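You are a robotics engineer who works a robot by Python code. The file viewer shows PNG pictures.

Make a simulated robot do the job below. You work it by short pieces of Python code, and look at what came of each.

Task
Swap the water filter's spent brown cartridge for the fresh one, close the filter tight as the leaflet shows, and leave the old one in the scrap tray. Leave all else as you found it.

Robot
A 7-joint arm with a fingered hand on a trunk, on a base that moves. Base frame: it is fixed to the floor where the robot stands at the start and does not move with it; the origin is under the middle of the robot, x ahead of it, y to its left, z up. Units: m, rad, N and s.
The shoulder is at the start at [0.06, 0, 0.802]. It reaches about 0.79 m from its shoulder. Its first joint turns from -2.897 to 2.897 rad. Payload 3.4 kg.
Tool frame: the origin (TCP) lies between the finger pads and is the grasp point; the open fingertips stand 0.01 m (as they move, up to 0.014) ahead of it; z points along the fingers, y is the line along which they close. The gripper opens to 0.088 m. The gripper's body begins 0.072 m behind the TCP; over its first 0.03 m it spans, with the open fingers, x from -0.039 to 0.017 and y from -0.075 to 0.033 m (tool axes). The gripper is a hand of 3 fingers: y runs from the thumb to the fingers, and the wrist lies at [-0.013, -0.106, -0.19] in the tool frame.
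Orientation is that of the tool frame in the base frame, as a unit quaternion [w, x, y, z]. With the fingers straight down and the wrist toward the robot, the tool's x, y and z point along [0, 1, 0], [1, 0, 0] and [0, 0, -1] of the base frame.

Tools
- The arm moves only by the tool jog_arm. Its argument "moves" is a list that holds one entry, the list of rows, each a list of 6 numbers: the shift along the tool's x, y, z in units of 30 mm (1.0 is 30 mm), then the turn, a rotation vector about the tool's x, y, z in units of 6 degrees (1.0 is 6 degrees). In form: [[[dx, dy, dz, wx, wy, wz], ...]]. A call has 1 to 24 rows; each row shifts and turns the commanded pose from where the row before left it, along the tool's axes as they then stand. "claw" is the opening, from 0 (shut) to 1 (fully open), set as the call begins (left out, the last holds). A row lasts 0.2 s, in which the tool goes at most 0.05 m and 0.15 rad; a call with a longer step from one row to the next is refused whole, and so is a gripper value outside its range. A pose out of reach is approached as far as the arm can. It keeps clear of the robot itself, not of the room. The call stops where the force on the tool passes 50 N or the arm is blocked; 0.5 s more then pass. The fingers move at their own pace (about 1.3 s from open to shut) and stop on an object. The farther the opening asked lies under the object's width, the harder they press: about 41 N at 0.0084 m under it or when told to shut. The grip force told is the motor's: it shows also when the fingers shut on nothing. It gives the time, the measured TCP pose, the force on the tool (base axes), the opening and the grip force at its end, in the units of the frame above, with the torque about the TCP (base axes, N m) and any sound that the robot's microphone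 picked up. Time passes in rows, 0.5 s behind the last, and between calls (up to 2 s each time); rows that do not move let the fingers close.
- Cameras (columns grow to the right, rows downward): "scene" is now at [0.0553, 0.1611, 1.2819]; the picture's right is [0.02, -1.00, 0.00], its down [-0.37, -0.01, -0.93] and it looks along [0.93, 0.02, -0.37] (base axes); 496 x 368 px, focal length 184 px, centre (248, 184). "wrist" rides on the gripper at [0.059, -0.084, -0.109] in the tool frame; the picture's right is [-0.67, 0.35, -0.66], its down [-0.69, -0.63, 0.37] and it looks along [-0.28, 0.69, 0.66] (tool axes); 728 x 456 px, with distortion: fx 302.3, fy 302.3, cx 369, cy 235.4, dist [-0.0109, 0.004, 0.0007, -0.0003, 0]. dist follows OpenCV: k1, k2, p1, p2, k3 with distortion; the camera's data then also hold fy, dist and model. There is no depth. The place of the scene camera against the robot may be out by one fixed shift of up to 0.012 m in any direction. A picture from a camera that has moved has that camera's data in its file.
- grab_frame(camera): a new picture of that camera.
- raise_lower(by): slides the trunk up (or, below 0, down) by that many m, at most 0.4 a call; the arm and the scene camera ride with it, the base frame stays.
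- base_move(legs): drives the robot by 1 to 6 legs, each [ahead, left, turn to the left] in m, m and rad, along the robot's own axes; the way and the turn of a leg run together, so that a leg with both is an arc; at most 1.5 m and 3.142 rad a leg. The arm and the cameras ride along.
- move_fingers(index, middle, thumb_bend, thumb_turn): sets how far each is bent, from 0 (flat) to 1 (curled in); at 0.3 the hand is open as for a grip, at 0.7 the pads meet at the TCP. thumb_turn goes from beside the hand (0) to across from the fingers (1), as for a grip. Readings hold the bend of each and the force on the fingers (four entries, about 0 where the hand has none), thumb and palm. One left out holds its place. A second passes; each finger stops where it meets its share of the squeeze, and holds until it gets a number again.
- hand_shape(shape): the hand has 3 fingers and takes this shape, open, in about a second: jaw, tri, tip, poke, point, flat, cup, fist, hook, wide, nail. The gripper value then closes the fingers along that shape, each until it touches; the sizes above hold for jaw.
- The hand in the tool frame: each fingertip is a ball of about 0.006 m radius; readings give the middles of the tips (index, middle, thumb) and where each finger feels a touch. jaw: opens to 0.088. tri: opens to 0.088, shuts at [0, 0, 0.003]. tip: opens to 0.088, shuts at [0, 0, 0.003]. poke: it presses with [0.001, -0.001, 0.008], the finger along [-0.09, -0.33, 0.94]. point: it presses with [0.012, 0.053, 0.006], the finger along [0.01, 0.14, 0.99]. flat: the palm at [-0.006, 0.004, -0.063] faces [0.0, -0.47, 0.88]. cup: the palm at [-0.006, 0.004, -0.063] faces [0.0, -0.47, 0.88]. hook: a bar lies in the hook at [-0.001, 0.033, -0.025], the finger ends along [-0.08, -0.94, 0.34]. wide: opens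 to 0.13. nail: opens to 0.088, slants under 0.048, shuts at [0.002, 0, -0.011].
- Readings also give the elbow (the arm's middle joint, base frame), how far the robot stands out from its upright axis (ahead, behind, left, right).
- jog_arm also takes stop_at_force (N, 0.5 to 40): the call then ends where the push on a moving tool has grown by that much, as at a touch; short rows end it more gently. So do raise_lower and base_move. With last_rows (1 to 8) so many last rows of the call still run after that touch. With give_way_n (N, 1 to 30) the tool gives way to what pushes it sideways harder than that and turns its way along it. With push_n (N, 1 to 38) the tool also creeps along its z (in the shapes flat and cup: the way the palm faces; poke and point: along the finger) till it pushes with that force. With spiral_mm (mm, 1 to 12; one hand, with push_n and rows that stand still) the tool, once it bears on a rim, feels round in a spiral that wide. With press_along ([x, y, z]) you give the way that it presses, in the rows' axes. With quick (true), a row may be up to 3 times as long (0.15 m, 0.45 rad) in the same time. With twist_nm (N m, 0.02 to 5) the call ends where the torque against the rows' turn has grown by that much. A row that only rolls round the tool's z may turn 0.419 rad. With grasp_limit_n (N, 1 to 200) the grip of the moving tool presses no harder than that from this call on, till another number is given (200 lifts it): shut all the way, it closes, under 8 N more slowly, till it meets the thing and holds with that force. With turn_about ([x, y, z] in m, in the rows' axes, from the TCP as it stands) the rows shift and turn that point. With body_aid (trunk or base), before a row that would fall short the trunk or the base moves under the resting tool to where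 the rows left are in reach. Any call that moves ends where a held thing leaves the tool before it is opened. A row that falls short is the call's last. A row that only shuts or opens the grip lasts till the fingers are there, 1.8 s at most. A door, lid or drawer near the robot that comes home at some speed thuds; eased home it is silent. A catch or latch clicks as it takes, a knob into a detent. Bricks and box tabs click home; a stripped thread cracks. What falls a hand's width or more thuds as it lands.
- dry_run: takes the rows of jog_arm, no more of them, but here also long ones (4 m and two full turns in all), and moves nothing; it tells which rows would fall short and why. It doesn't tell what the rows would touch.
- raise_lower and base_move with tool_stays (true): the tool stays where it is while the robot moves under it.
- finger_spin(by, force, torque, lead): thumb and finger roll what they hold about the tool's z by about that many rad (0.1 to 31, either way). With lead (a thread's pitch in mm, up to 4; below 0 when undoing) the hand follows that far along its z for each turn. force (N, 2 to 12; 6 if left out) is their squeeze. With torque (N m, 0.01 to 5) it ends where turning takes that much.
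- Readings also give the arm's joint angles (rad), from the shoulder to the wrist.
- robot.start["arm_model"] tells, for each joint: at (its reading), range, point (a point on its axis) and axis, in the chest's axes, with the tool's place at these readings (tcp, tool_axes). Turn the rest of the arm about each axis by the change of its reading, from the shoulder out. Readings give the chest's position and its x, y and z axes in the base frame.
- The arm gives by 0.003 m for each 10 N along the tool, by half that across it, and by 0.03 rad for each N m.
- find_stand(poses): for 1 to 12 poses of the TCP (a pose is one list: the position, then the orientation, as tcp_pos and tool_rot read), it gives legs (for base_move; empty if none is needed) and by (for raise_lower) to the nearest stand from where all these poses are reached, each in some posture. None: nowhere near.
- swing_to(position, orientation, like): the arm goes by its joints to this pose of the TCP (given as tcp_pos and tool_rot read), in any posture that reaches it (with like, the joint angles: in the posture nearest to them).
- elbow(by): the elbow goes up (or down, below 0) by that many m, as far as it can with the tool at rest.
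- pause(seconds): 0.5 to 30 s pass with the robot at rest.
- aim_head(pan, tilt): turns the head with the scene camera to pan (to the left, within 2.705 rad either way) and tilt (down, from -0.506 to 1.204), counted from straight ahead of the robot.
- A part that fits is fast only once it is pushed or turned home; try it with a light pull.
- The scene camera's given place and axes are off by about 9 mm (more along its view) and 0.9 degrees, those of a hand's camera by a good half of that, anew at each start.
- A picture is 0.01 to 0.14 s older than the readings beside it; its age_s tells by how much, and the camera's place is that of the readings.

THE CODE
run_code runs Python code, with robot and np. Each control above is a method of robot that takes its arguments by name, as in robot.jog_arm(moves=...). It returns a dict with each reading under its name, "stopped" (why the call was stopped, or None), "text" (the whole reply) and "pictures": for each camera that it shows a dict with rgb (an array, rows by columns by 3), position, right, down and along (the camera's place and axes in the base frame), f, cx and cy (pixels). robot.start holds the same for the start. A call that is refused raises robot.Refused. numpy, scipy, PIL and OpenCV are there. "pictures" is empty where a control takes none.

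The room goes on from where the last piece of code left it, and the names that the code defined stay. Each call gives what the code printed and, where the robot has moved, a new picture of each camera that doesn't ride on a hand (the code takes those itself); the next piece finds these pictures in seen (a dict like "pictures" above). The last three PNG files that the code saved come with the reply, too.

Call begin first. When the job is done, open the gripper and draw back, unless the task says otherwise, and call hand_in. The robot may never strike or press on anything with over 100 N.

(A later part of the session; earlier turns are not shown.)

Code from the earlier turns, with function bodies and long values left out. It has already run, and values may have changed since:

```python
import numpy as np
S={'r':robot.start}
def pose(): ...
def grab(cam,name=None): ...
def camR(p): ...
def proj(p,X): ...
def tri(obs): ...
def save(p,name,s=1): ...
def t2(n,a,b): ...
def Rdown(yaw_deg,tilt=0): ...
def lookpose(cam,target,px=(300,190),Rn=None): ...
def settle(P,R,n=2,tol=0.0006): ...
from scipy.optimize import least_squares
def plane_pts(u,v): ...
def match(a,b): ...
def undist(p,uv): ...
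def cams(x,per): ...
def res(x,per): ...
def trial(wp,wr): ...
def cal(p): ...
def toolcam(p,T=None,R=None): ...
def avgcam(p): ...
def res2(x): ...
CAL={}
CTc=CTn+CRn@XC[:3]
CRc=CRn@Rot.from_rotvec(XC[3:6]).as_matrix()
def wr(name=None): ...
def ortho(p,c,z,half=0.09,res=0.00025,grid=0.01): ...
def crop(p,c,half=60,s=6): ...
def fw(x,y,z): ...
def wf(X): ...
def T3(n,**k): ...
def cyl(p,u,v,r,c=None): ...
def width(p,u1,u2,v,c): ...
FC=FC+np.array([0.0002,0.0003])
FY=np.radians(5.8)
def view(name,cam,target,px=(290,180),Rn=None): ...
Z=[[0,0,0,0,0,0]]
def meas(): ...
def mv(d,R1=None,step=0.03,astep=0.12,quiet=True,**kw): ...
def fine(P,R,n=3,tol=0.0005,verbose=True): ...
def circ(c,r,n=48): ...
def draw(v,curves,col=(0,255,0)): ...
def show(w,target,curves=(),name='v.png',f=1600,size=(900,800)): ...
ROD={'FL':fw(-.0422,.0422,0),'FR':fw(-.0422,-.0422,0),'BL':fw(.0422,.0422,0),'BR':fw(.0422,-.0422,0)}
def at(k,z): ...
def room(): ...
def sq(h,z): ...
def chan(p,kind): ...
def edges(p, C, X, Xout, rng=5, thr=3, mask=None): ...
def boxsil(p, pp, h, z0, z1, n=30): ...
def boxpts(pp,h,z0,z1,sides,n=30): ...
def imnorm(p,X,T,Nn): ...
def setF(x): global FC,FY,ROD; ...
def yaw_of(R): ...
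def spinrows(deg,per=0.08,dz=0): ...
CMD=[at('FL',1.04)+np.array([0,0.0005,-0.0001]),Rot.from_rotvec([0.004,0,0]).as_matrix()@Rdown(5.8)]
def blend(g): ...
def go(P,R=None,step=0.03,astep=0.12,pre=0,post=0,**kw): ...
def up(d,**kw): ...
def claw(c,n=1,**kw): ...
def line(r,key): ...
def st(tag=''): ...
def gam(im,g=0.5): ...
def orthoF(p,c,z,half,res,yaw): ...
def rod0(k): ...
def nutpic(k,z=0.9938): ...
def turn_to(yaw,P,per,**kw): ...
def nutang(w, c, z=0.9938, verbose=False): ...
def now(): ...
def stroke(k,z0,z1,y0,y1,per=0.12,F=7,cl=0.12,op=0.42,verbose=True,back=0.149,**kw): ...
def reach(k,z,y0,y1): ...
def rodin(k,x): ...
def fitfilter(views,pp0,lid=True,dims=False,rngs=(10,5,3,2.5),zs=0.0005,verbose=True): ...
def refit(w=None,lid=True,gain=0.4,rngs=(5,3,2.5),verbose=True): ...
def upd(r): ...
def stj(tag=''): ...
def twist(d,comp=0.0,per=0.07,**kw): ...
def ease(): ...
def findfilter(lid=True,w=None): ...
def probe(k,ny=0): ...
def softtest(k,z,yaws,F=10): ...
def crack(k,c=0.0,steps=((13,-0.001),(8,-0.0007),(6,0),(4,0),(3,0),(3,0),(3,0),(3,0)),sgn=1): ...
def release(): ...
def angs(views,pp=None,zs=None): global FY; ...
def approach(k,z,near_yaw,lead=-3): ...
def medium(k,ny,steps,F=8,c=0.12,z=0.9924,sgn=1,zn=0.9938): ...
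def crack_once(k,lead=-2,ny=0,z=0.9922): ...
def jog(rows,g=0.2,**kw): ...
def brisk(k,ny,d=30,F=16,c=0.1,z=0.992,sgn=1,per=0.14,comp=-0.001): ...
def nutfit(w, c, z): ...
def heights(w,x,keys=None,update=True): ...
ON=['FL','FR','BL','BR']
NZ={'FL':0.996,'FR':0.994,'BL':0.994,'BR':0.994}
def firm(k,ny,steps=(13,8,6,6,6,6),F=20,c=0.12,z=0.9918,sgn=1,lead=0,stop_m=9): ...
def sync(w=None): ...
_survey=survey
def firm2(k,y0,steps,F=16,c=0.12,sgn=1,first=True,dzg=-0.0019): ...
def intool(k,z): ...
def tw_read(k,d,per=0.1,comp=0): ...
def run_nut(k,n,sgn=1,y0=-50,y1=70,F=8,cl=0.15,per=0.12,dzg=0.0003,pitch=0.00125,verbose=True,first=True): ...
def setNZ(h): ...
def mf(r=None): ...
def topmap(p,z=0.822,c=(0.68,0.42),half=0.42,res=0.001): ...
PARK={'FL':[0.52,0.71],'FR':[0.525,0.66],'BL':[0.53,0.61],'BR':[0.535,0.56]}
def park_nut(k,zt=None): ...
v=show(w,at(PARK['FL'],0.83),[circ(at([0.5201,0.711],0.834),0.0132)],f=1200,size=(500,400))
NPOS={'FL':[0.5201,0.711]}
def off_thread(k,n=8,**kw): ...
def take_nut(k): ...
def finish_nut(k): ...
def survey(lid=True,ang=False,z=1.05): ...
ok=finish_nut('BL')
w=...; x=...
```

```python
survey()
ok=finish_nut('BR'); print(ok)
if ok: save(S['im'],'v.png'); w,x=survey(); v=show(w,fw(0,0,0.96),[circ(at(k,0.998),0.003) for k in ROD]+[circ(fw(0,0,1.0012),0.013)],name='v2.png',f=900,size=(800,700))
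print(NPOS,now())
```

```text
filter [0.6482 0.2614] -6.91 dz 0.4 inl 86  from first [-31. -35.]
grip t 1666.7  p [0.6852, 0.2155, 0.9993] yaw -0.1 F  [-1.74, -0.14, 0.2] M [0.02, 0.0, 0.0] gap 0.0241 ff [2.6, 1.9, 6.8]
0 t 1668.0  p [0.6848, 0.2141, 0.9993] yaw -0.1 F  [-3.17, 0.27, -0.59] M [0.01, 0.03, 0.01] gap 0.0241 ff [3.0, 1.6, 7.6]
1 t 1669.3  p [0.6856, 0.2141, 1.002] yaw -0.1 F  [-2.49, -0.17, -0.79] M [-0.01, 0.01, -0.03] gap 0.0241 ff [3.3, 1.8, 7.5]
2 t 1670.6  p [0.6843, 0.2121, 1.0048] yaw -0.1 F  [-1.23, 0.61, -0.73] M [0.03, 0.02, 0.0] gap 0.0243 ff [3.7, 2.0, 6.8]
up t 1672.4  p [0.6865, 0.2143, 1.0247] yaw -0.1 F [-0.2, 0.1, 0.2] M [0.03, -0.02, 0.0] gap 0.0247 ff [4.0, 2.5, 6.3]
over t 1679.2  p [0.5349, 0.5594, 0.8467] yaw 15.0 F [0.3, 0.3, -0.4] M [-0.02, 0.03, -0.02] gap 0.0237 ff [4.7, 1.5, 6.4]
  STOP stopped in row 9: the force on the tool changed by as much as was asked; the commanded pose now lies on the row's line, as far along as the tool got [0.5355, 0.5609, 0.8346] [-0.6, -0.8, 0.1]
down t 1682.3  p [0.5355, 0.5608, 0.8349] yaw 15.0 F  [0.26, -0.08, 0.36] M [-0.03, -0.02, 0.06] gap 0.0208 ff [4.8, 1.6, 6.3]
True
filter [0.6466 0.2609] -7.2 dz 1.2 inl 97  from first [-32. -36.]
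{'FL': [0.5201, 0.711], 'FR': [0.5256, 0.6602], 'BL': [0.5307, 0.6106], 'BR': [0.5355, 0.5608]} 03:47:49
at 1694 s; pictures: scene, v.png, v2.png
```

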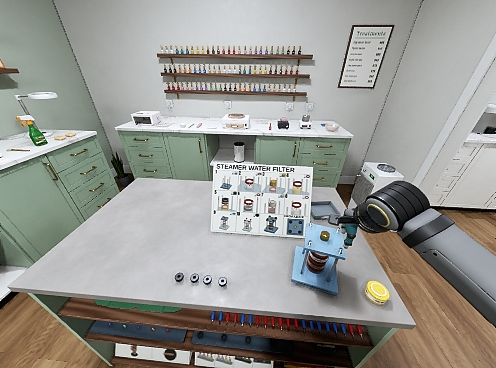

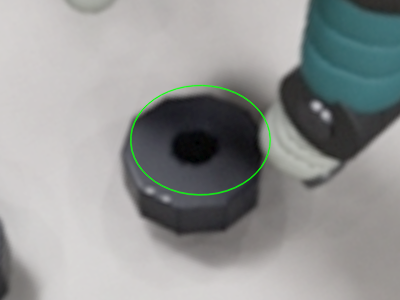

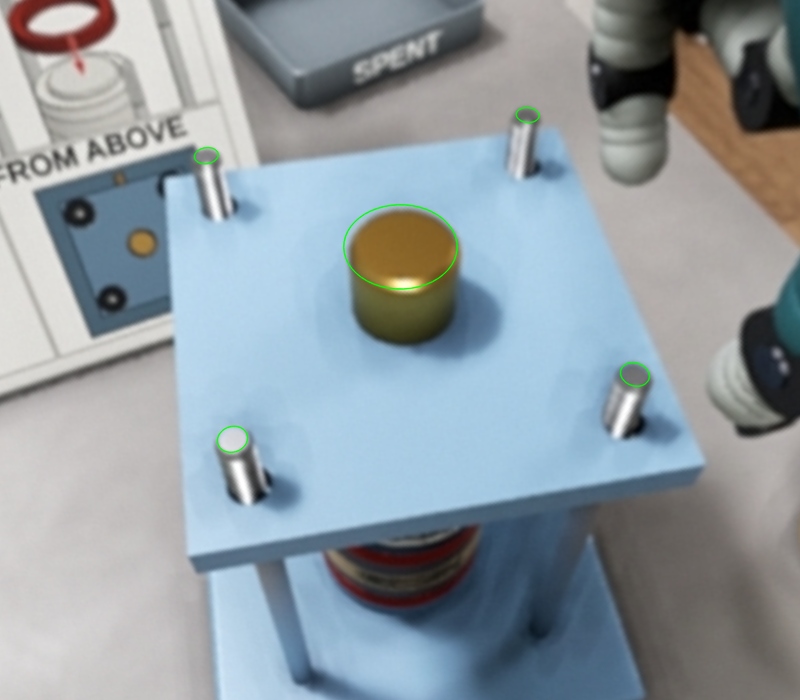

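```python
vs=[w]
go(fw(-0.06,0.0,1.045),Rdown(15),post=3); vs.append(wr())
x=fitfilter(vs,[*FC,FY],lid=False,rngs=(5,3,2.5)); setF(x)
xl=fitfilter(vs,[*FC,FY],lid=True,rngs=(5,3,2.5))
upd(robot.hand_shape(shape='tri')); claw(0.5,1)
RF=Rdown(np.degrees(FY))
go(fw(0,0,1.025),RF,post=3); sync(); go(fw(0,0,0.9965),step=0.005,post=2); st()
r=claw(0.1,4,grasp_limit_n=14); st('grip'); print(r['fingertips'])
w=wr('lid0'); GRIP={'lid':(camR(w)@CRc.T,w['position']-camR(w)@CRc.T@CTc)}
r=up(0.004,step=0.002,post=4,g=0); st()
r=up(0.032,step=0.003,stop_at_force=7,g=0); jog(Z*3,g=0); st()
w=wr('lid1'); v=show(w,fw(0,0,0.99),[],f=700,size=(800,650))
```

```text
filter [0.6474 0.2621] yaw -6.76 dz 0.1 n 123 inl 116
filter [0.6472 0.2615] yaw -6.85 dz 0.6 n 233 inl 165
 t 1701.6  p [0.6484, 0.2614, 0.9959] yaw -6.6 F  [0.21, 0.35, -0.04] M [-0.01, 0.01, 0.01] gap 0.0443 ff [0.0, 0.0, 0.1]
grip t 1703.1  p [0.6486, 0.2616, 0.9958] yaw -6.6 F  [-0.18, -0.01, 0.25] M [0.02, -0.01, -0.03] gap 0.02 ff [5.0, 6.8, 11.6]
[[0.008, 0.0139, 0.003], [-0.0069, 0.0162, 0.003], [-0.0007, -0.0164, 0.0016]]
 t 1704.4  p [0.6473, 0.2613, 0.9989] yaw -6.6 F  [0.04, 0.28, -3.42] M [0.02, -0.01, 0.03] gap 0.0196 ff [4.8, 6.6, 11.0]
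 t 1707.7  p [0.6471, 0.2619, 1.0311] yaw -6.6 F  [-0.05, 0.22, -4.13] M [0.02, 0.0, 0.0] gap 0.0195 ff [4.8, 6.5, 10.8]
at 1708 s; pictures: scene, v.png
```

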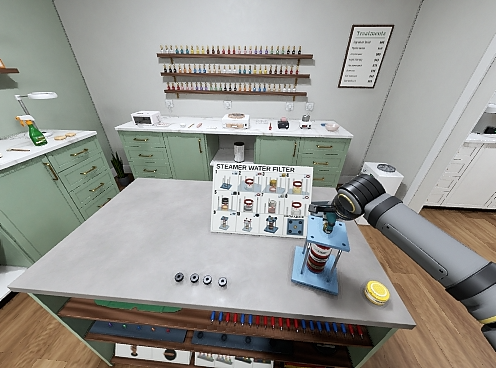

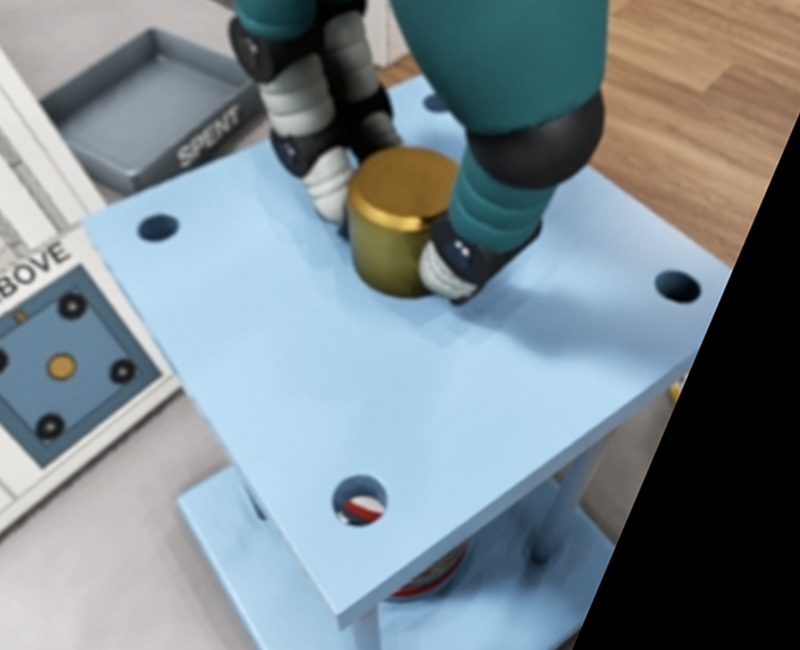

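```python
up(0.03,step=0.012); go([0.64,0.42,1.06],Rdown(6),step=0.015,astep=0.06,post=2); st()
s=grab('scene'); im,_=crop(s,[0.645,0.33,0.95],half=60,s=6); save(im,'s.png')
go([0.64,0.59,1.04],step=0.02); go([0.64,0.59,0.88],step=0.02,post=2); st()
go([0.64,0.59,0.858],step=0.008,post=2); st()
w=wr(); v=show(w,[0.64,0.59,0.84],[],f=500,size=(800,650))
```

```text
t 1711.9  p [0.6408, 0.4223, 1.0586] yaw 6.1 F  [0.21, 0.57, -3.91] M [0.0, -0.01, 0.01] gap 0.0196 ff [4.7, 7.4, 11.6]
 t 1717.2  p [0.6403, 0.5899, 0.8804] yaw 6.0 F  [0.56, 0.26, -4.32] M [-0.01, 0.02, -0.02] gap 0.0203 ff [5.6, 7.4, 11.8]
 t 1718.3  p [0.6405, 0.59, 0.858] yaw 6.0 F  [0.33, 0.17, -4.01] M [-0.02, 0.0, -0.01] gap 0.0203 ff [5.6, 7.4, 11.7]
at 1718 s; pictures: scene, s.png, v.png
```

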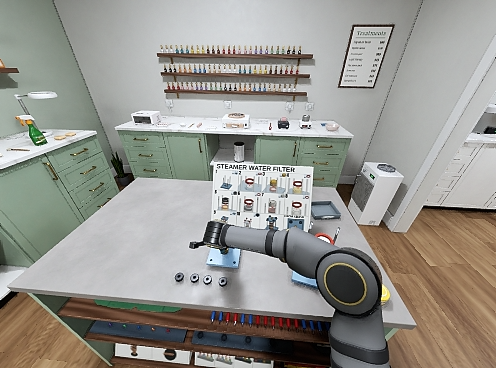

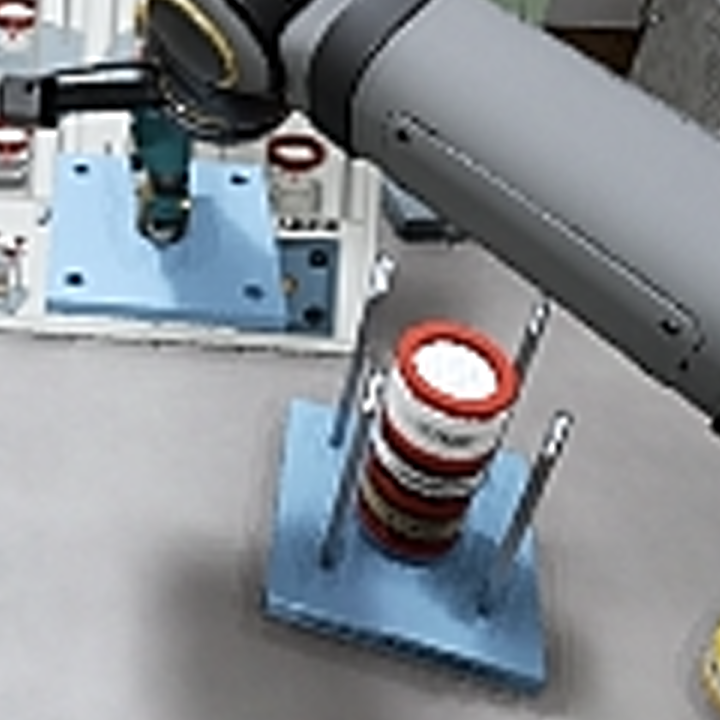

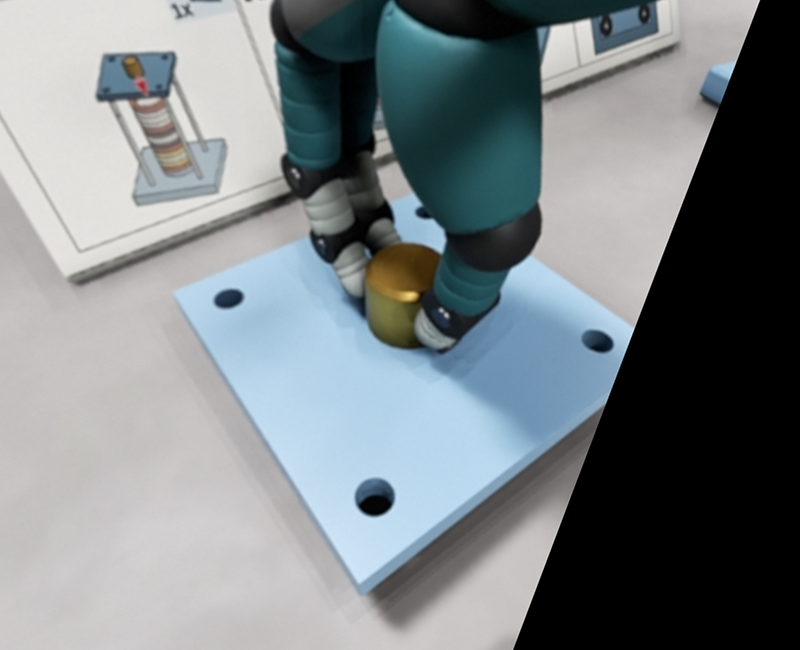

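```python
r=go([0.64,0.59,0.842],step=0.002,stop_at_force=4.5); jog(Z*4,g=0); st()
LIDPOSE=(pose()[0].copy(),CMD[1].copy())
claw(0.1,1,grasp_limit_n=5); claw(0.5,2); up(0.035,step=0.01,post=2); w=wr('lid2'); 
im1=show(w,[0.64,0.59,0.835],[],name=None,f=500,size=(600,500))['ov']
go(at(CMD[0],1.05),step=0.035)
upd(robot.hand_shape(shape='tri')); claw(0.85,1)
w,x=survey(lid=False); CAL['o1']=w
v=show(w,fw(0,0,0.95),[circ(fw(0,0,0.970),0.029)]+[circ(at(k,0.998),0.003) for k in ROD],name=None,f=800,size=(600,500))
save(np.hstack([im1,v['ov']]),'m.png')
```

```text
STOP stopped in row 9: the force on the tool changed by as much as was asked; the commanded pose now lies on the row's line, as far along as the tool got [0.6396, 0.5888, 0.8479] [-0.1, 0.1, -1.6]
 t 1721.5  p [0.6394, 0.5888, 0.8479] yaw 6.0 F  [-0.13, 0.14, -2.39] M [0.0, 0.03, -0.06] gap 0.0207 ff [4.6, 7.8, 12.1]
  (off cmd by [ 4.  -1.  -1.3] )
filter [0.6485 0.2625] -6.81 dz -0.0 inl 93  from first [-30. -34.]
at 1734 s; pictures: scene, m.png
```

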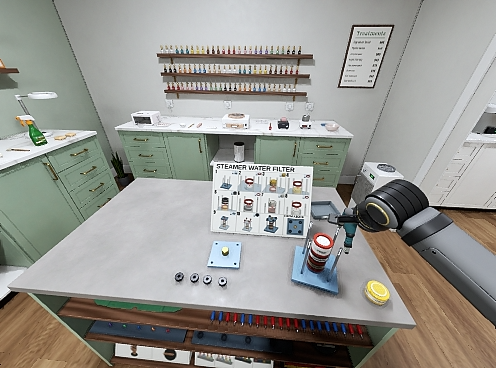

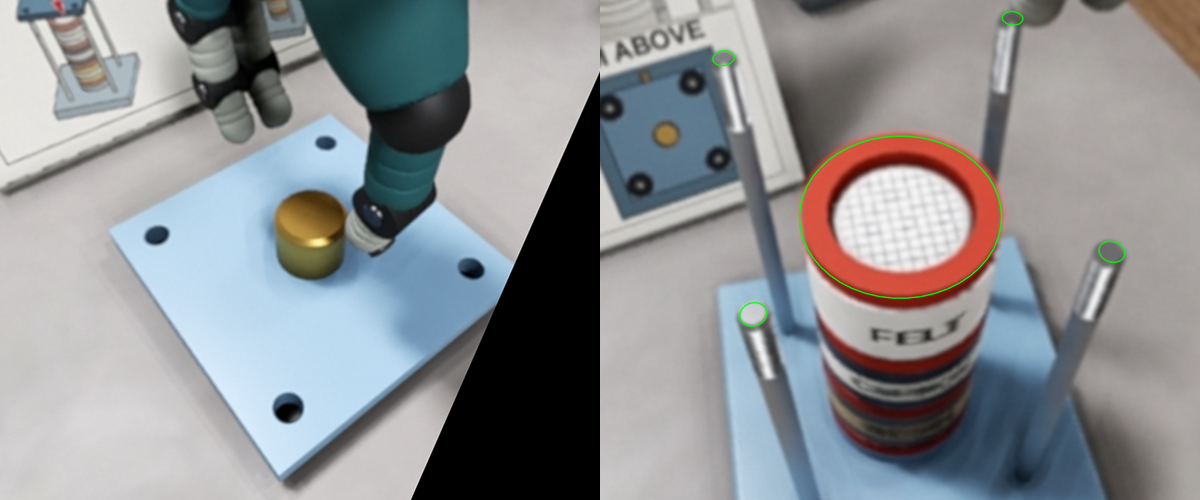

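```python
go(fw(-0.06,0.0,1.045),Rdown(15),post=3); x=fitfilter([w,wr()],[*FC,FY],lid=False,rngs=(5,3,2.5)); setF(x)
def RS(): return Rdown(np.degrees(FY)-10)
def toolpose(w): R=camR(w)@CRc.T; return w['position']-R@CTc,R
go(fw(0,0,1.03),RS(),post=3,claw=0.84); sync()
r=go(fw(0,0,0.952),step=0.005,stop_at_force=3); jog(Z*2); st()
w=wr(); im1=show(w,fw(0,0,0.95),[circ(fw(0,0,0.970),0.029)],name=None,f=600,size=(600,500))['ov']
if not r['stopped']:
    r=claw(0.4,4,grasp_limit_n=10); st('grip'); print(r['fingertips'])
    r=up(0.006,step=0.002,post=4,g=0); st()
    w=wr('felt1'); im2=show(w,fw(0,0,0.95),[],name=None,f=600,size=(600,500))['ov']
    save(np.hstack([im1,im2]),'m.png')
```

```text
filter [0.6485 0.2622] yaw -6.78 dz 0.4 n 183 inl 171
 t 1741.0  p [0.6473, 0.2625, 0.9507] yaw -16.8 F  [-0.01, -0.17, -0.13] M [-0.01, -0.01, 0.0] gap 0.0723 ff [0.1, 0.1, 0.0]
grip t 1742.6  p [0.6475, 0.2625, 0.9508] yaw -16.8 F  [0.24, 0.0, -0.08] M [0.02, 0.0, 0.0] gap 0.0511 ff [5.1, 5.3, 9.8]
[[0.0068, 0.031, 0.0035], [-0.0067, 0.0324, 0.0027], [0.0001, -0.0324, 0.0029]]
 t 1744.1  p [0.6493, 0.2628, 0.956] yaw -16.7 F  [-0.36, 0.19, -0.9] M [0.0, 0.01, 0.01] gap 0.0511 ff [4.9, 4.9, 9.9]
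at 1744 s; pictures: scene, m.png
```

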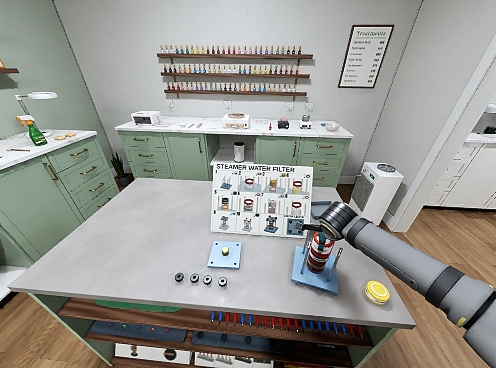

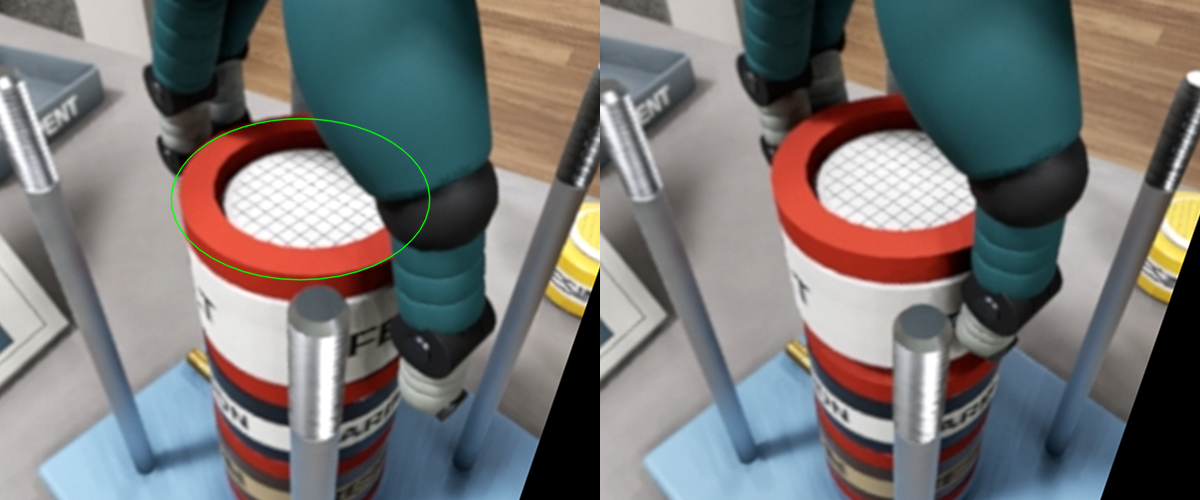

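```python
SPOT={}
def park_cart(name,p,zexp,yaw=6):
    go(at(CMD[0],1.045),step=0.01); go(at(p,1.04),Rdown(yaw),step=0.018,astep=0.07); go(at(p,zexp+0.025),step=0.02); go(at(p,zexp+0.008),step=0.006,post=3); sync()
    r=go(at(p,zexp-0.007),step=0.0015,stop_at_force=2.5); jog(Z*3,g=0); st('down')
    SPOT[name]=(pose()[0].copy(),CMD[1].copy())
    if not r['stopped']: print('no touch'); return False
    w=wr(name+'_held'); claw(0.84,2); w2=wr(name+'_free'); up(0.05,step=0.012,post=2); w3=wr(name+'_up')
    S['im']=show(w3,at(p,0.845),[circ(at(SPOT[name][0],0.861),0.029)],name=None,f=700,size=(600,500))['ov']
    go(at(CMD[0],1.05),step=0.035); return True
ok=park_cart('felt',[0.665,0.455],0.842); im1=S['im']
w,x=survey(lid=False)
go(fw(0,0,1.03),RS(),post=3,claw=0.84); sync()
r=go(fw(0,0,0.915),step=0.006,stop_at_force=3); jog(Z*2); st()
w=wr(); im2=show(w,fw(0,0,0.93),[circ(fw(0,0,0.932),0.029)],name=None,f=450,size=(600,500))['ov']
save(np.hstack([im1,im2]),'m.png')
```

```text
STOP stopped in row 9: the force on the tool changed by as much as was asked; the commanded pose now lies on the row's line, as far along as the tool got [0.6643, 0.4566, 0.8411] [-0.1, 1.0, -0.3]
down t 1756.0  p [0.6644, 0.4565, 0.8412] yaw 6.0 F  [-0.18, 0.14, -0.36] M [-0.03, 0.02, 0.02] gap 0.0514 ff [4.8, 5.0, 9.7]
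  (off cmd by [ 1.9  3.7 -0.6] )
filter [0.6479 0.2624] -6.86 dz 0.0 inl 91  from first [-31. -34.]
 t 1770.6  p [0.6509, 0.2606, 0.9147] yaw -16.7 F  [0.17, 0.01, -0.26] M [-0.02, 0.0, -0.02] gap 0.0768 ff [0.0, 0.1, 0.0]
at 1771 s; pictures: scene, m.png
```

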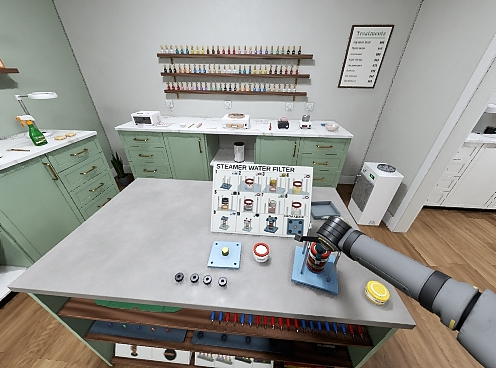

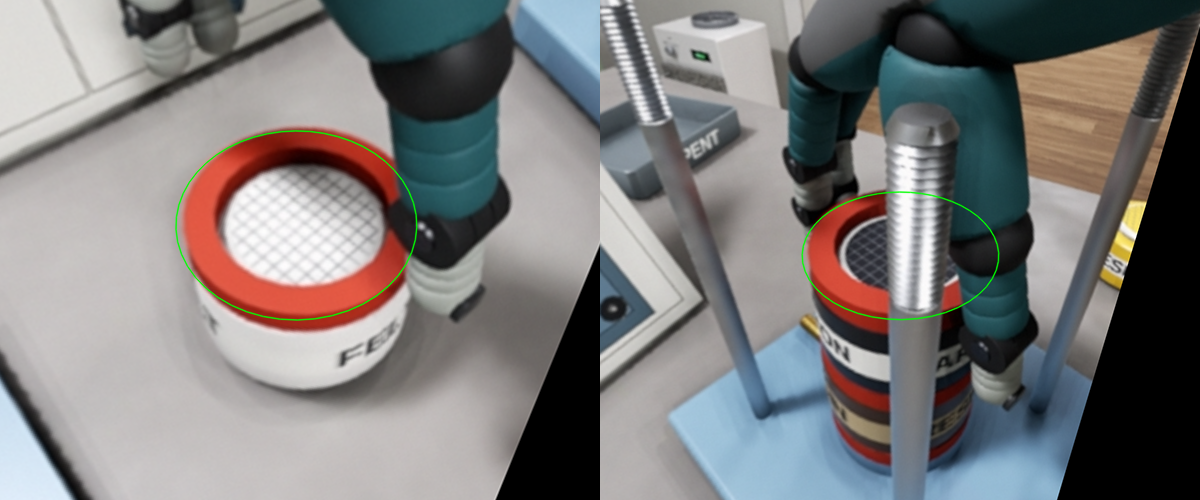

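```python
def trim(P,n=2,tol=0.001,**kw):
    for i in range(n+1):
        p,R,w=meas(); e=np.array(P)-p
        if np.linalg.norm(e)<tol or i==n: break
        go(CMD[0]+e*0.9,step=0.002,post=2,g=0,**kw)
    print('  trim',i,(e*1000).round(1)); return w
trim(fw(0,0,0.914)); CMD[0]=0.5*(CMD[0]+fw(0,0,0.914))
r=claw(0.4,4,grasp_limit_n=10); st('grip'); print(r['fingertips'])
r=up(0.007,step=0.002,post=4,g=0); st()
w=wr('carb1'); im2=show(w,fw(0,0,0.91),[],name=None,f=600,size=(600,500))['ov']
if -2.5<mf()[2]<0 and np.linalg.norm(mf()[:2])<2.5:
    ok=park_cart('carbon',[0.555,0.45],0.842); save(np.hstack([im2,S['im']]),'m.png')
else: save(im2,'m.png')
```

```text
trim 2 [-0.2  1.1  0.3]
grip t 1773.8  p [0.648, 0.261, 0.9138] yaw -16.7 F  [-0.18, -0.09, -0.03] M [0.0, 0.02, -0.03] gap 0.0526 ff [3.8, 4.8, 8.7]
[[0.0072, 0.031, 0.0029], [-0.0071, 0.0319, 0.0033], [-0.0004, -0.0336, 0.0022]]
 t 1775.5  p [0.6474, 0.2616, 0.9208] yaw -16.7 F  [0.13, 0.17, -0.88] M [0.01, 0.01, -0.02] gap 0.0526 ff [4.1, 4.9, 8.6]
  STOP stopped in row 9: the force on the tool changed by as much as was asked; the commanded pose now lies on the row's line, as far along as the tool got [0.5519, 0.4499, 0.842] [-0.6, -0.8, -0.2]
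down t 1788.3  p [0.5542, 0.4497, 0.8424] yaw 5.8 F  [-0.3, -0.48, 0.02] M [0.01, -0.02, -0.01] gap 0.0521 ff [4.0, 5.1, 9.0]
at 1793 s; pictures: scene, m.png
```

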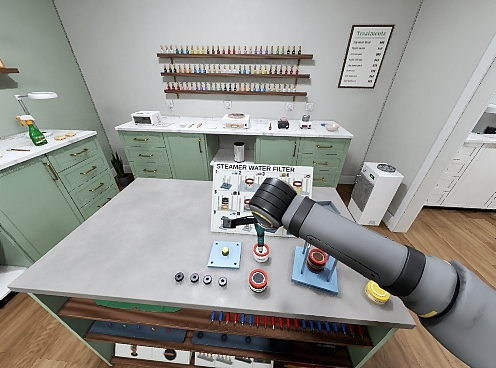

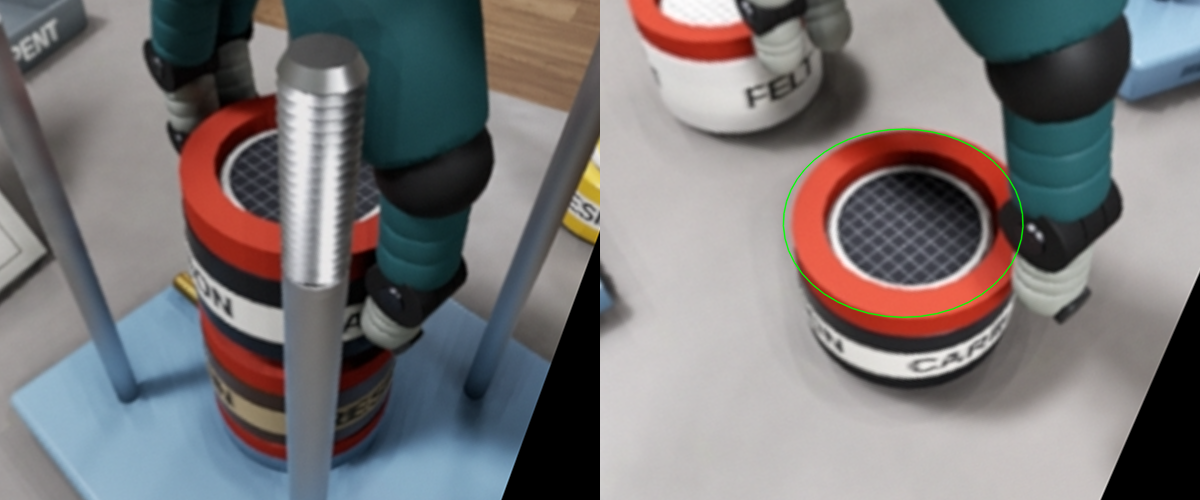

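```python
w,x=survey(lid=False)
go(fw(0,0,1.03),RS(),post=3,claw=0.8); sync()
r=go(fw(0,0,0.925),step=0.01,stop_at_force=3); trim(fw(0,0,0.925)); 
r=go(CMD[0]+[0,0,-0.045],step=0.003,stop_at_force=2.5,g=0); jog(Z*3,g=0); st()
w=wr(); save(w,'w.png')
s=grab('scene'); im,_=crop(s,[0.62,0.26,0.98],half=50,s=6); save(im,'s.png')
```

```text
filter [0.6478 0.2622] -6.8 dz 0.7 inl 109  from first [-31. -34.]
  trim 2 [-0.8  0.3  0.6]
 t 1808.0  p [0.645, 0.2646, 0.8796] yaw -17.0 F  [-0.05, 0.21, 0.09] M [-0.02, 0.0, 0.0] gap 0.0684 ff [0.0, 0.0, 0.1]
at 1808 s; pictures: scene, w.png, s.png
```

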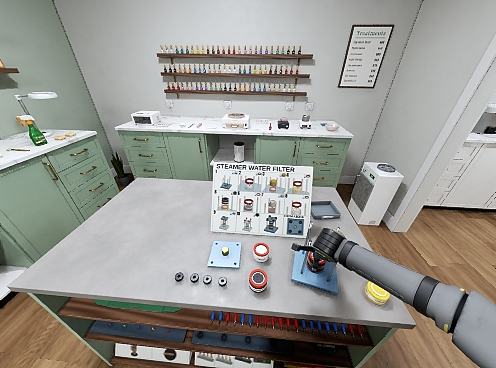

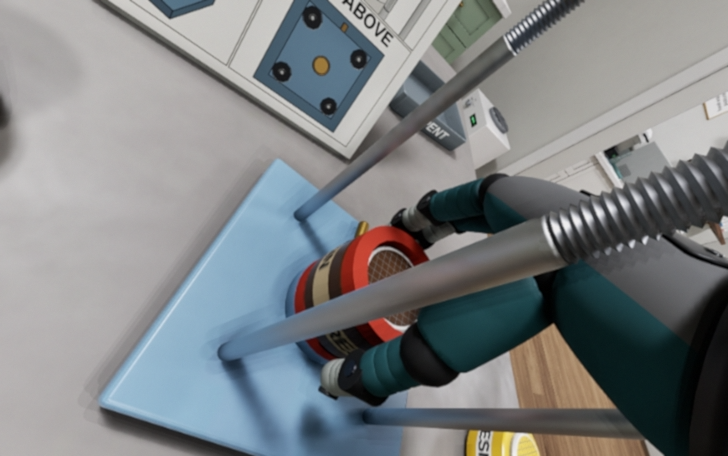

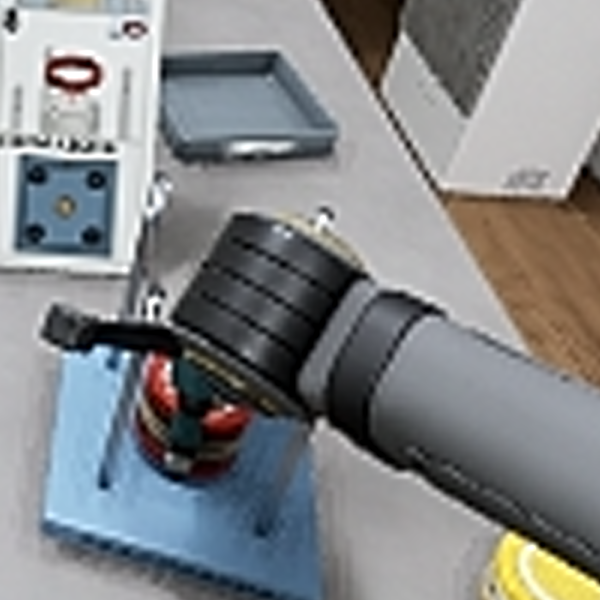

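```python
print(S['r']['joint angles'],S['r']['elbow'])
trim(fw(0,0,0.8795),n=3)
r=claw(0.4,4,grasp_limit_n=10); st('grip'); print(r['fingertips'])
r=up(0.008,step=0.002,post=4,g=0); st()
w=wr('brown1'); im2=show(w,fw(0,0,0.87),[],name=None,f=600,size=(600,500))['ov']
if -2.5<mf()[2]<0 and np.linalg.norm(mf()[:2])<2.5:
    r=go(fw(0,0,0.95),step=0.006,stop_at_force=3); st()
    if not r['stopped']:
        ok=park_cart('brown',[0.715,0.095],0.846,yaw=15); save(np.hstack([im2,S['im']]),'m.png')
else: save(im2,'m.png')
```

```text
[1.503, 0.77, 1.777, 2.169, -1.449, 1.023, 1.319] [0.3005, 0.094, 1.1365]
  trim 1 [0.2 0.9 0. ]
grip t 1810.5  p [0.6485, 0.2618, 0.8792] yaw -17.0 F  [-0.14, 0.08, 0.01] M [-0.04, 0.0, 0.01] gap 0.0515 ff [4.8, 4.7, 9.3]
[[0.0073, 0.0322, 0.004], [-0.0071, 0.033, 0.003], [-0.0002, -0.0319, 0.0031]]
 t 1812.2  p [0.6495, 0.2617, 0.8864] yaw -17.1 F  [-2.89, 1.06, -2.59] M [0.01, 0.09, 0.01] gap 0.0522 ff [3.9, 3.9, 11.2]
at 1812 s; pictures: scene, m.png
```

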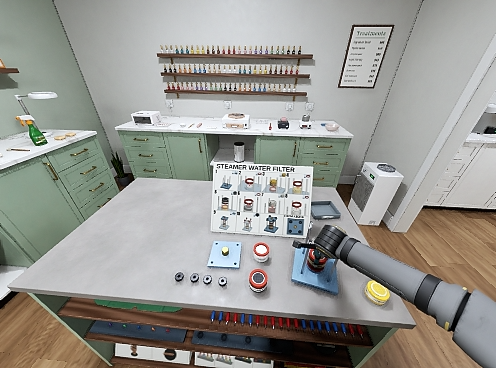

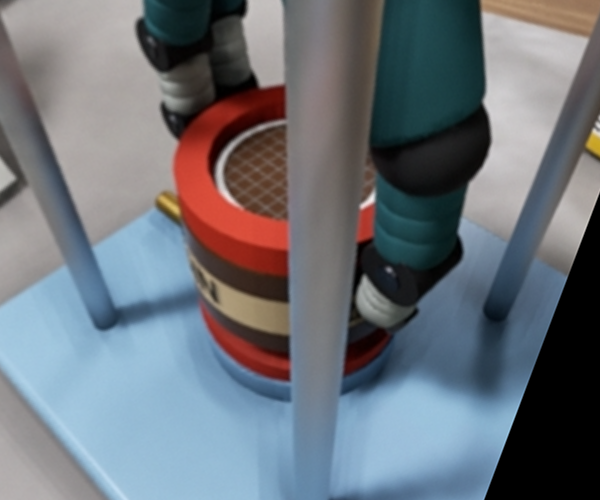

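```python
im1=gam(show(w,fw(0,0,0.858),[],name=None,f=1300,size=(700,520))['ov'],0.7)
go(CMD[0]+[-0.002,0.0007,0],step=0.001,post=4,g=0); st()
w=wr(); im2=gam(show(w,fw(0,0,0.858),[circ(fw(0,0,0.856),0.0285)],name=None,f=1300,size=(700,520))['ov'],0.7)
save(np.hstack([im1,im2]),'m.png')
```

```text
t 1813.7  p [0.6479, 0.2628, 0.8892] yaw -17.1 F  [-0.46, 0.29, -1.41] M [0.03, 0.04, 0.01] gap 0.0517 ff [4.7, 4.7, 9.8]
at 1814 s; pictures: scene, m.png
```

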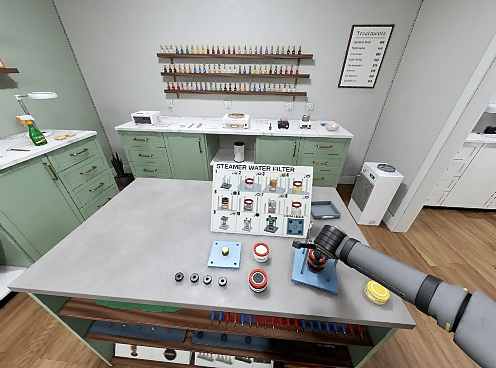

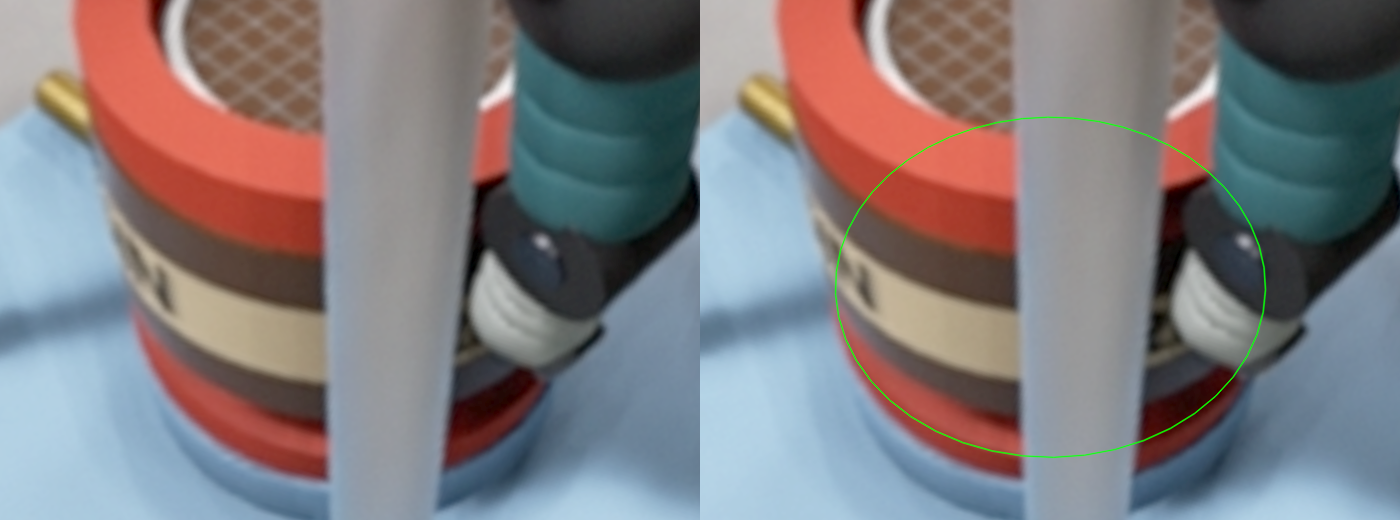

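```python
r=go(CMD[0]+[0,0,0.06],step=0.005,stop_at_force=3,g=0); st()
w=wr(); im2=show(w,fw(0,0,0.88),[],name=None,f=600,size=(600,500))['ov']
if not r['stopped']:
    blend(0.5); ok=park_cart('brown',[0.715,0.095],0.846,yaw=15); save(np.hstack([im2,S['im']]),'m.png')
else: save(im2,'m.png')
```

```text
t 1816.6  p [0.6483, 0.2623, 0.9477] yaw -17.1 F [-0.2, 0.6, -1.2] M [0.02, -0.01, 0.02] gap 0.0517 ff [4.7, 4.8, 9.5]
  STOP stopped in row 9: the force on the tool changed by as much as was asked; the commanded pose now lies on the row's line, as far along as the tool got [0.7153, 0.0947, 0.8461] [0.2, 0.3, -0.1]
down t 1828.6  p [0.7153, 0.0947, 0.8462] yaw 15.0 F  [-0.02, 0.17, -0.67] M [0.0, -0.02, 0.01] gap 0.0518 ff [4.6, 4.4, 9.4]
at 1833 s; pictures: scene, m.png
```

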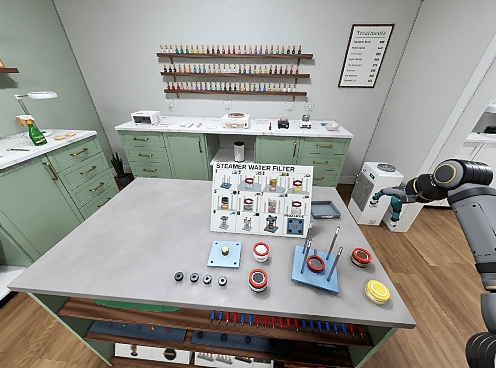

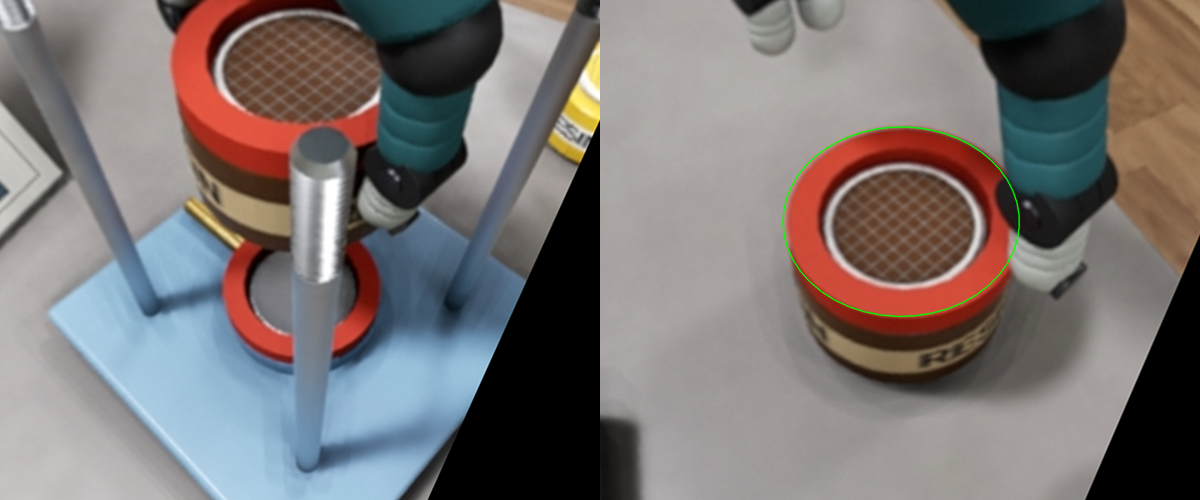

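```python
def cylfit(views,c,ztop,h,r=0.0285,kind='red',fitz=False,thr=8,verbose=True,fitr=False,far_only=False):
    y=np.array([c[0],c[1],ztop,r]); Cs=[chan(p,kind) for p in views]
    def model(y,th,far): return np.c_[y[0]+y[3]*np.cos(th),y[1]+y[3]*np.sin(th),np.where(far,y[2],y[2]-h)]
    for rng in (14,7,4,3):
        obs=[]
        for p,C in zip(views,Cs):
            cam=p['position']; va=np.arctan2(y[1]-cam[1],y[0]-cam[0]); th=va+np.radians(np.arange(-180,180,4.))
            d=np.c_[np.cos(th),np.sin(th),0*th]; facing=((cam-np.r_[y[:2],0])[:2]@d[:,:2].T-y[3])/np.linalg.norm(cam[:2]-y[:2])
            keep=(np.abs(facing)>0.12)&((facing<0)|(not far_only)); th=th[keep]; d=d[keep]; far=facing[keep]<0
            X=model(y,th,far); n=imnorm(p,X,np.c_[-np.sin(th),np.cos(th),0*th],d); ok,u=edges(p,C,X,n,rng,thr=thr); obs.append((p,th,far,ok,u,n))
        def f(y):
            return np.concatenate([((proj(p,model(y,th,far))-u)*n).sum(1)[ok] for p,th,far,ok,u,n in obs]+[[(y[2]-ztop)/(0.002 if fitz else 0.00005),(y[3]-r)/(0.001 if fitr else 0.00002)]])
        s=least_squares(f,y,loss='cauchy',f_scale=max(0.4,rng/6),x_scale=0.001); y=s.x
    S['inl']=int((np.abs(s.fun)<0.7).sum())
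    if verbose: print('  cyl',kind,y.round(4),'n',len(s.fun),'inl',S['inl'])
    return y
vs=[]
go([0.66,0.07,0.95],Rdown(15),post=3); vs.append(wr())
go([0.63,0.06,0.93],Rdown(50),post=3); vs.append(wr())
go([0.58,0.06,0.92],Rdown(15),post=3); vs.append(wr()); sync(vs[-1])
yb=cylfit(vs+[CAL['brown_up']],[0.7153,0.0947],0.861,0.008,fitz=True,fitr=True)
yy=cylfit(vs[1:]+[CAL['y1'],CAL['c8']],[0.594,0.088],0.853,0.030,kind='yellow',fitz=True,fitr=True)
for v_ in vs: cylfit([v_],yb,yb[2],0.008,yb[3])
for v_ in vs[1:]+[CAL['y1']]: cylfit([v_],yy,yy[2],0.030,yy[3],kind='yellow')
save(np.hstack([show(vs[0],at(yb,0.85),[circ(yb[:3],yb[3])],name=None,f=1000,size=(600,500))['ov'],show(vs[2],at(yy,0.845),[circ(yy[:3],yy[3]),circ(yy[:3]-[0,0,0.03],yy[3])],name=None,f=1000,size=(600,500))['ov']]),'m.png')
```

```text
cyl red [0.7144 0.0942 0.8608 0.0289] n 307 inl 251
  cyl yellow [0.5945 0.0823 0.8512 0.0292] n 294 inl 194
  cyl red [0.7141 0.094  0.8608 0.0289] n 86 inl 82
  cyl red [0.7142 0.0946 0.8608 0.0289] n 84 inl 78
  cyl red [0.714  0.0956 0.8608 0.0289] n 65 inl 60
  cyl yellow [0.5985 0.0827 0.8512 0.0261] n 52 inl 36
  cyl yellow [0.5945 0.0829 0.8512 0.0292] n 82 inl 81
  cyl yellow [0.594  0.0819 0.8512 0.0289] n 82 inl 73
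at 1839 s; pictures: scene, m.png
```

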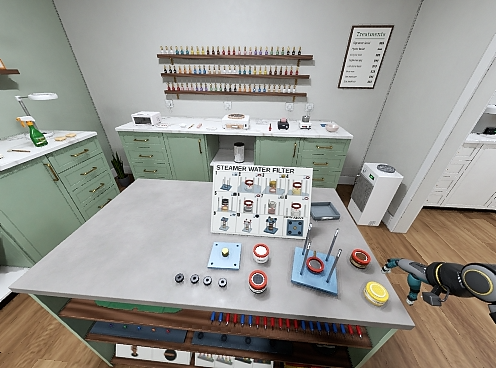

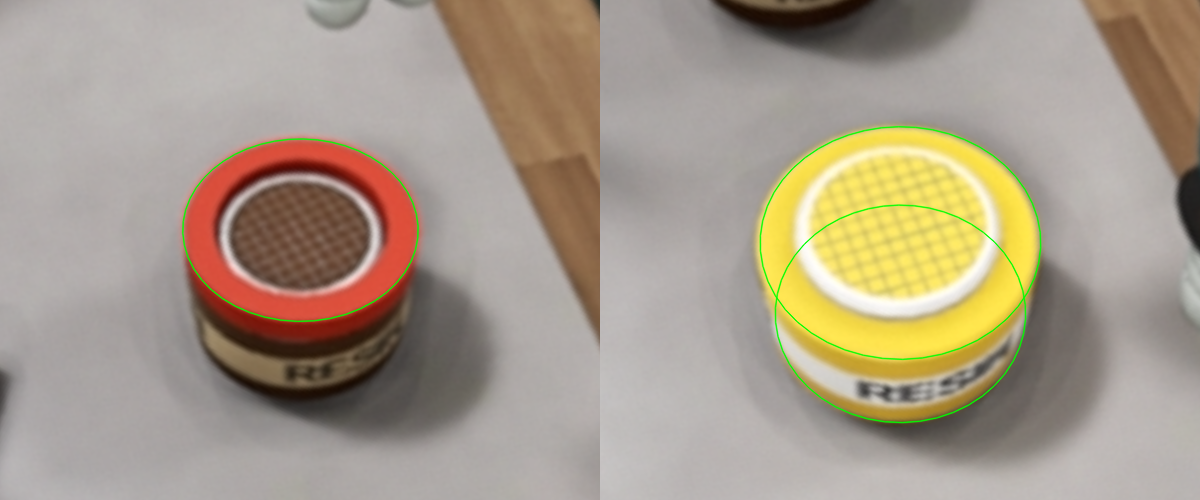

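```python
B=np.array([0.7142,0.0944]); Yc=np.array([0.5945,0.0824])
go(at(B,0.90),Rdown(15),post=2,claw=0.8); go(at(B,0.863),step=0.006,post=2); trim(at(B,0.8615),n=3)
r=claw(0.45,4,grasp_limit_n=6); st('grip'); print(r['fingertips'])
r=up(0.012,step=0.002,post=4,g=0); st()
w=wr('ring1'); v=show(w,at(B,0.86),[],f=900,size=(700,550))
```

```text
trim 1 [0.2 0.1 0. ]
grip t 1844.6  p [0.7138, 0.094, 0.862] yaw 15.3 F  [-0.08, 0.01, -0.06] M [-0.03, 0.01, 0.01] gap 0.053 ff [1.9, 2.9, 4.9]
[[0.0087, 0.0321, 0.0042], [-0.0075, 0.031, 0.0032], [0.0009, -0.0323, 0.0033]]
 t 1846.9  p [0.7151, 0.0944, 0.8739] yaw 15.3 F  [-0.11, 0.07, -0.08] M [0.02, 0.02, 0.0] gap 0.0537 ff [1.8, 3.1, 5.0]
at 1847 s; pictures: scene, v.png
```

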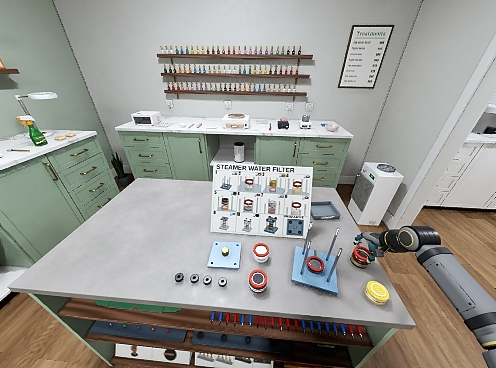

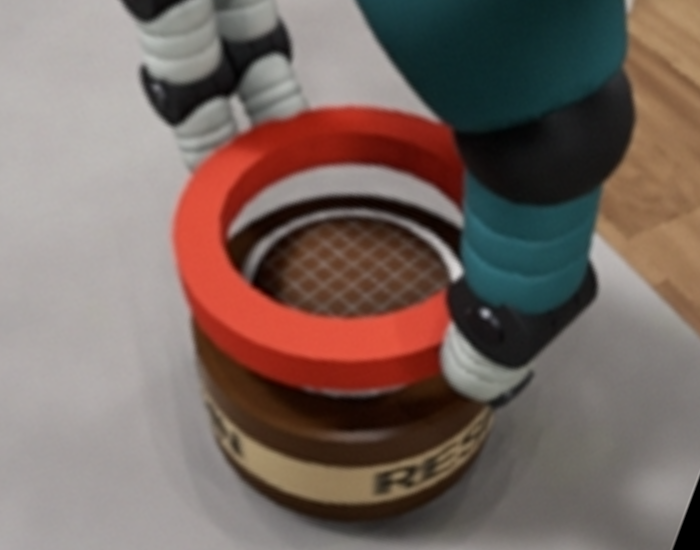

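```python
up(0.02,step=0.01); go(at(Yc,0.894),step=0.015); go(at(Yc,0.874),step=0.005,post=3)
w=trim(at(Yc,0.874),n=2)
def rel_ring(w):
    P,R=toolpose(w)
    a=cylfit([w],P,P[2]-0.001,0.008,0.0289); b=cylfit([w],Yc,0.8512,0.030,0.0292,kind='yellow')
    print('  ring-tcp',((a[:2]-P[:2])*1000).round(1),'yellow-ring',((b[:2]-a[:2])*1000).round(1)); return a,b
a,b=rel_ring(w)
v=show(w,at(Yc,0.86),[circ(a[:3],0.0289),circ(b[:3],0.0292),circ(b[:3]-[0,0,0.03],0.0292)],f=900,size=(700,550))
```

```text
trim 2 [-0.3 -1.2  0.2]
  cyl red [0.595  0.083  0.8728 0.0289] n 61 inl 57
  cyl yellow [0.5942 0.0816 0.8512 0.0286] n 63 inl 55
  ring-tcp [ 0.2 -0.6] yellow-ring [-0.8 -1.4]
at 1853 s; pictures: scene, v.png
```

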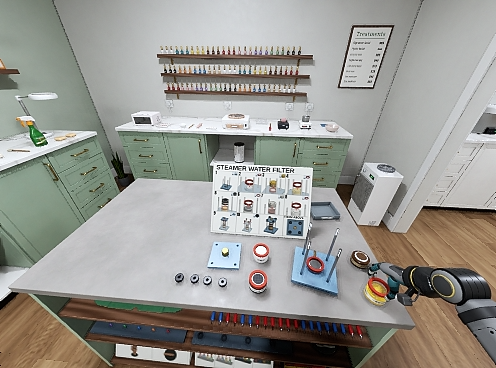

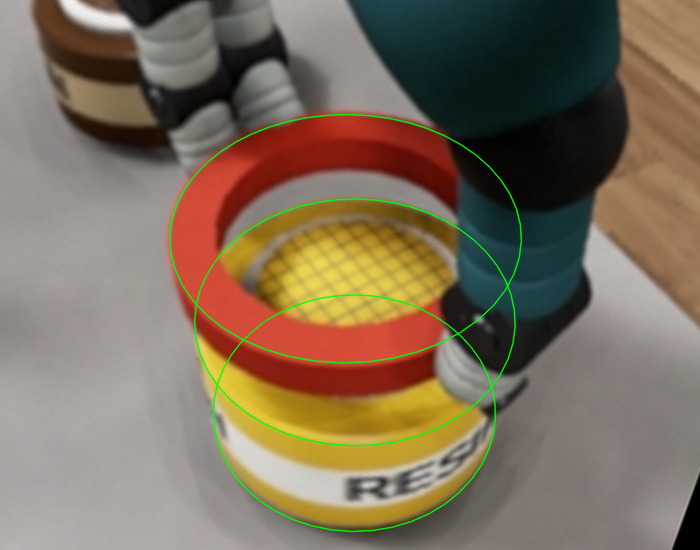

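```python
go(CMD[0]+[-0.0006,-0.001,-0.005],step=0.002,post=3,g=0); w=wr(); a,b=rel_ring(w)
d=b[:2]-a[:2]; go(CMD[0]+[d[0]*0.7,d[1]*0.7,-0.001],step=0.002,post=2,g=0)
r=go(CMD[0]+[0,0,-0.011],step=0.001,stop_at_force=2.5,g=0); jog(Z*3,g=0); st('down')
w=wr(); im1=show(w,at(Yc,0.85),[],name=None,f=900,size=(600,500))['ov']
if pose()[0][2]<0.8635:
    claw(0.8,2); up(0.04,step=0.01,post=3); w=wr(); a=cylfit([w],Yc,0.8608,0.008,0.0289)
    im2=show(w,at(Yc,0.85),[circ(a[:3],0.0289)],name=None,f=1000,size=(600,500))['ov']; save(np.hstack([im1,im2]),'m.png')
else: save(im1,'m.png')
```

```text
cyl red [0.5942 0.0818 0.8692 0.0289] n 62 inl 48
  cyl yellow [0.5951 0.0805 0.8512 0.0292] n 57 inl 33
  ring-tcp [ 0.5 -0.8] yellow-ring [ 0.9 -1.3]
  STOP stopped in row 11: the force on the tool changed by as much as was asked; the commanded pose now lies on the row's line, as far along as the tool got [0.5952, 0.0824, 0.8611] [0.2, 0.8, 0.9]
down t 1858.2  p [0.5953, 0.0824, 0.8612] yaw 15.3 F  [-0.35, 0.46, 0.73] M [-0.01, -0.03, -0.04] gap 0.0527 ff [1.9, 3.0, 5.2]
  cyl red [0.5949 0.0819 0.8608 0.0285] n 78 inl 75
at 1861 s; pictures: scene, m.png
```

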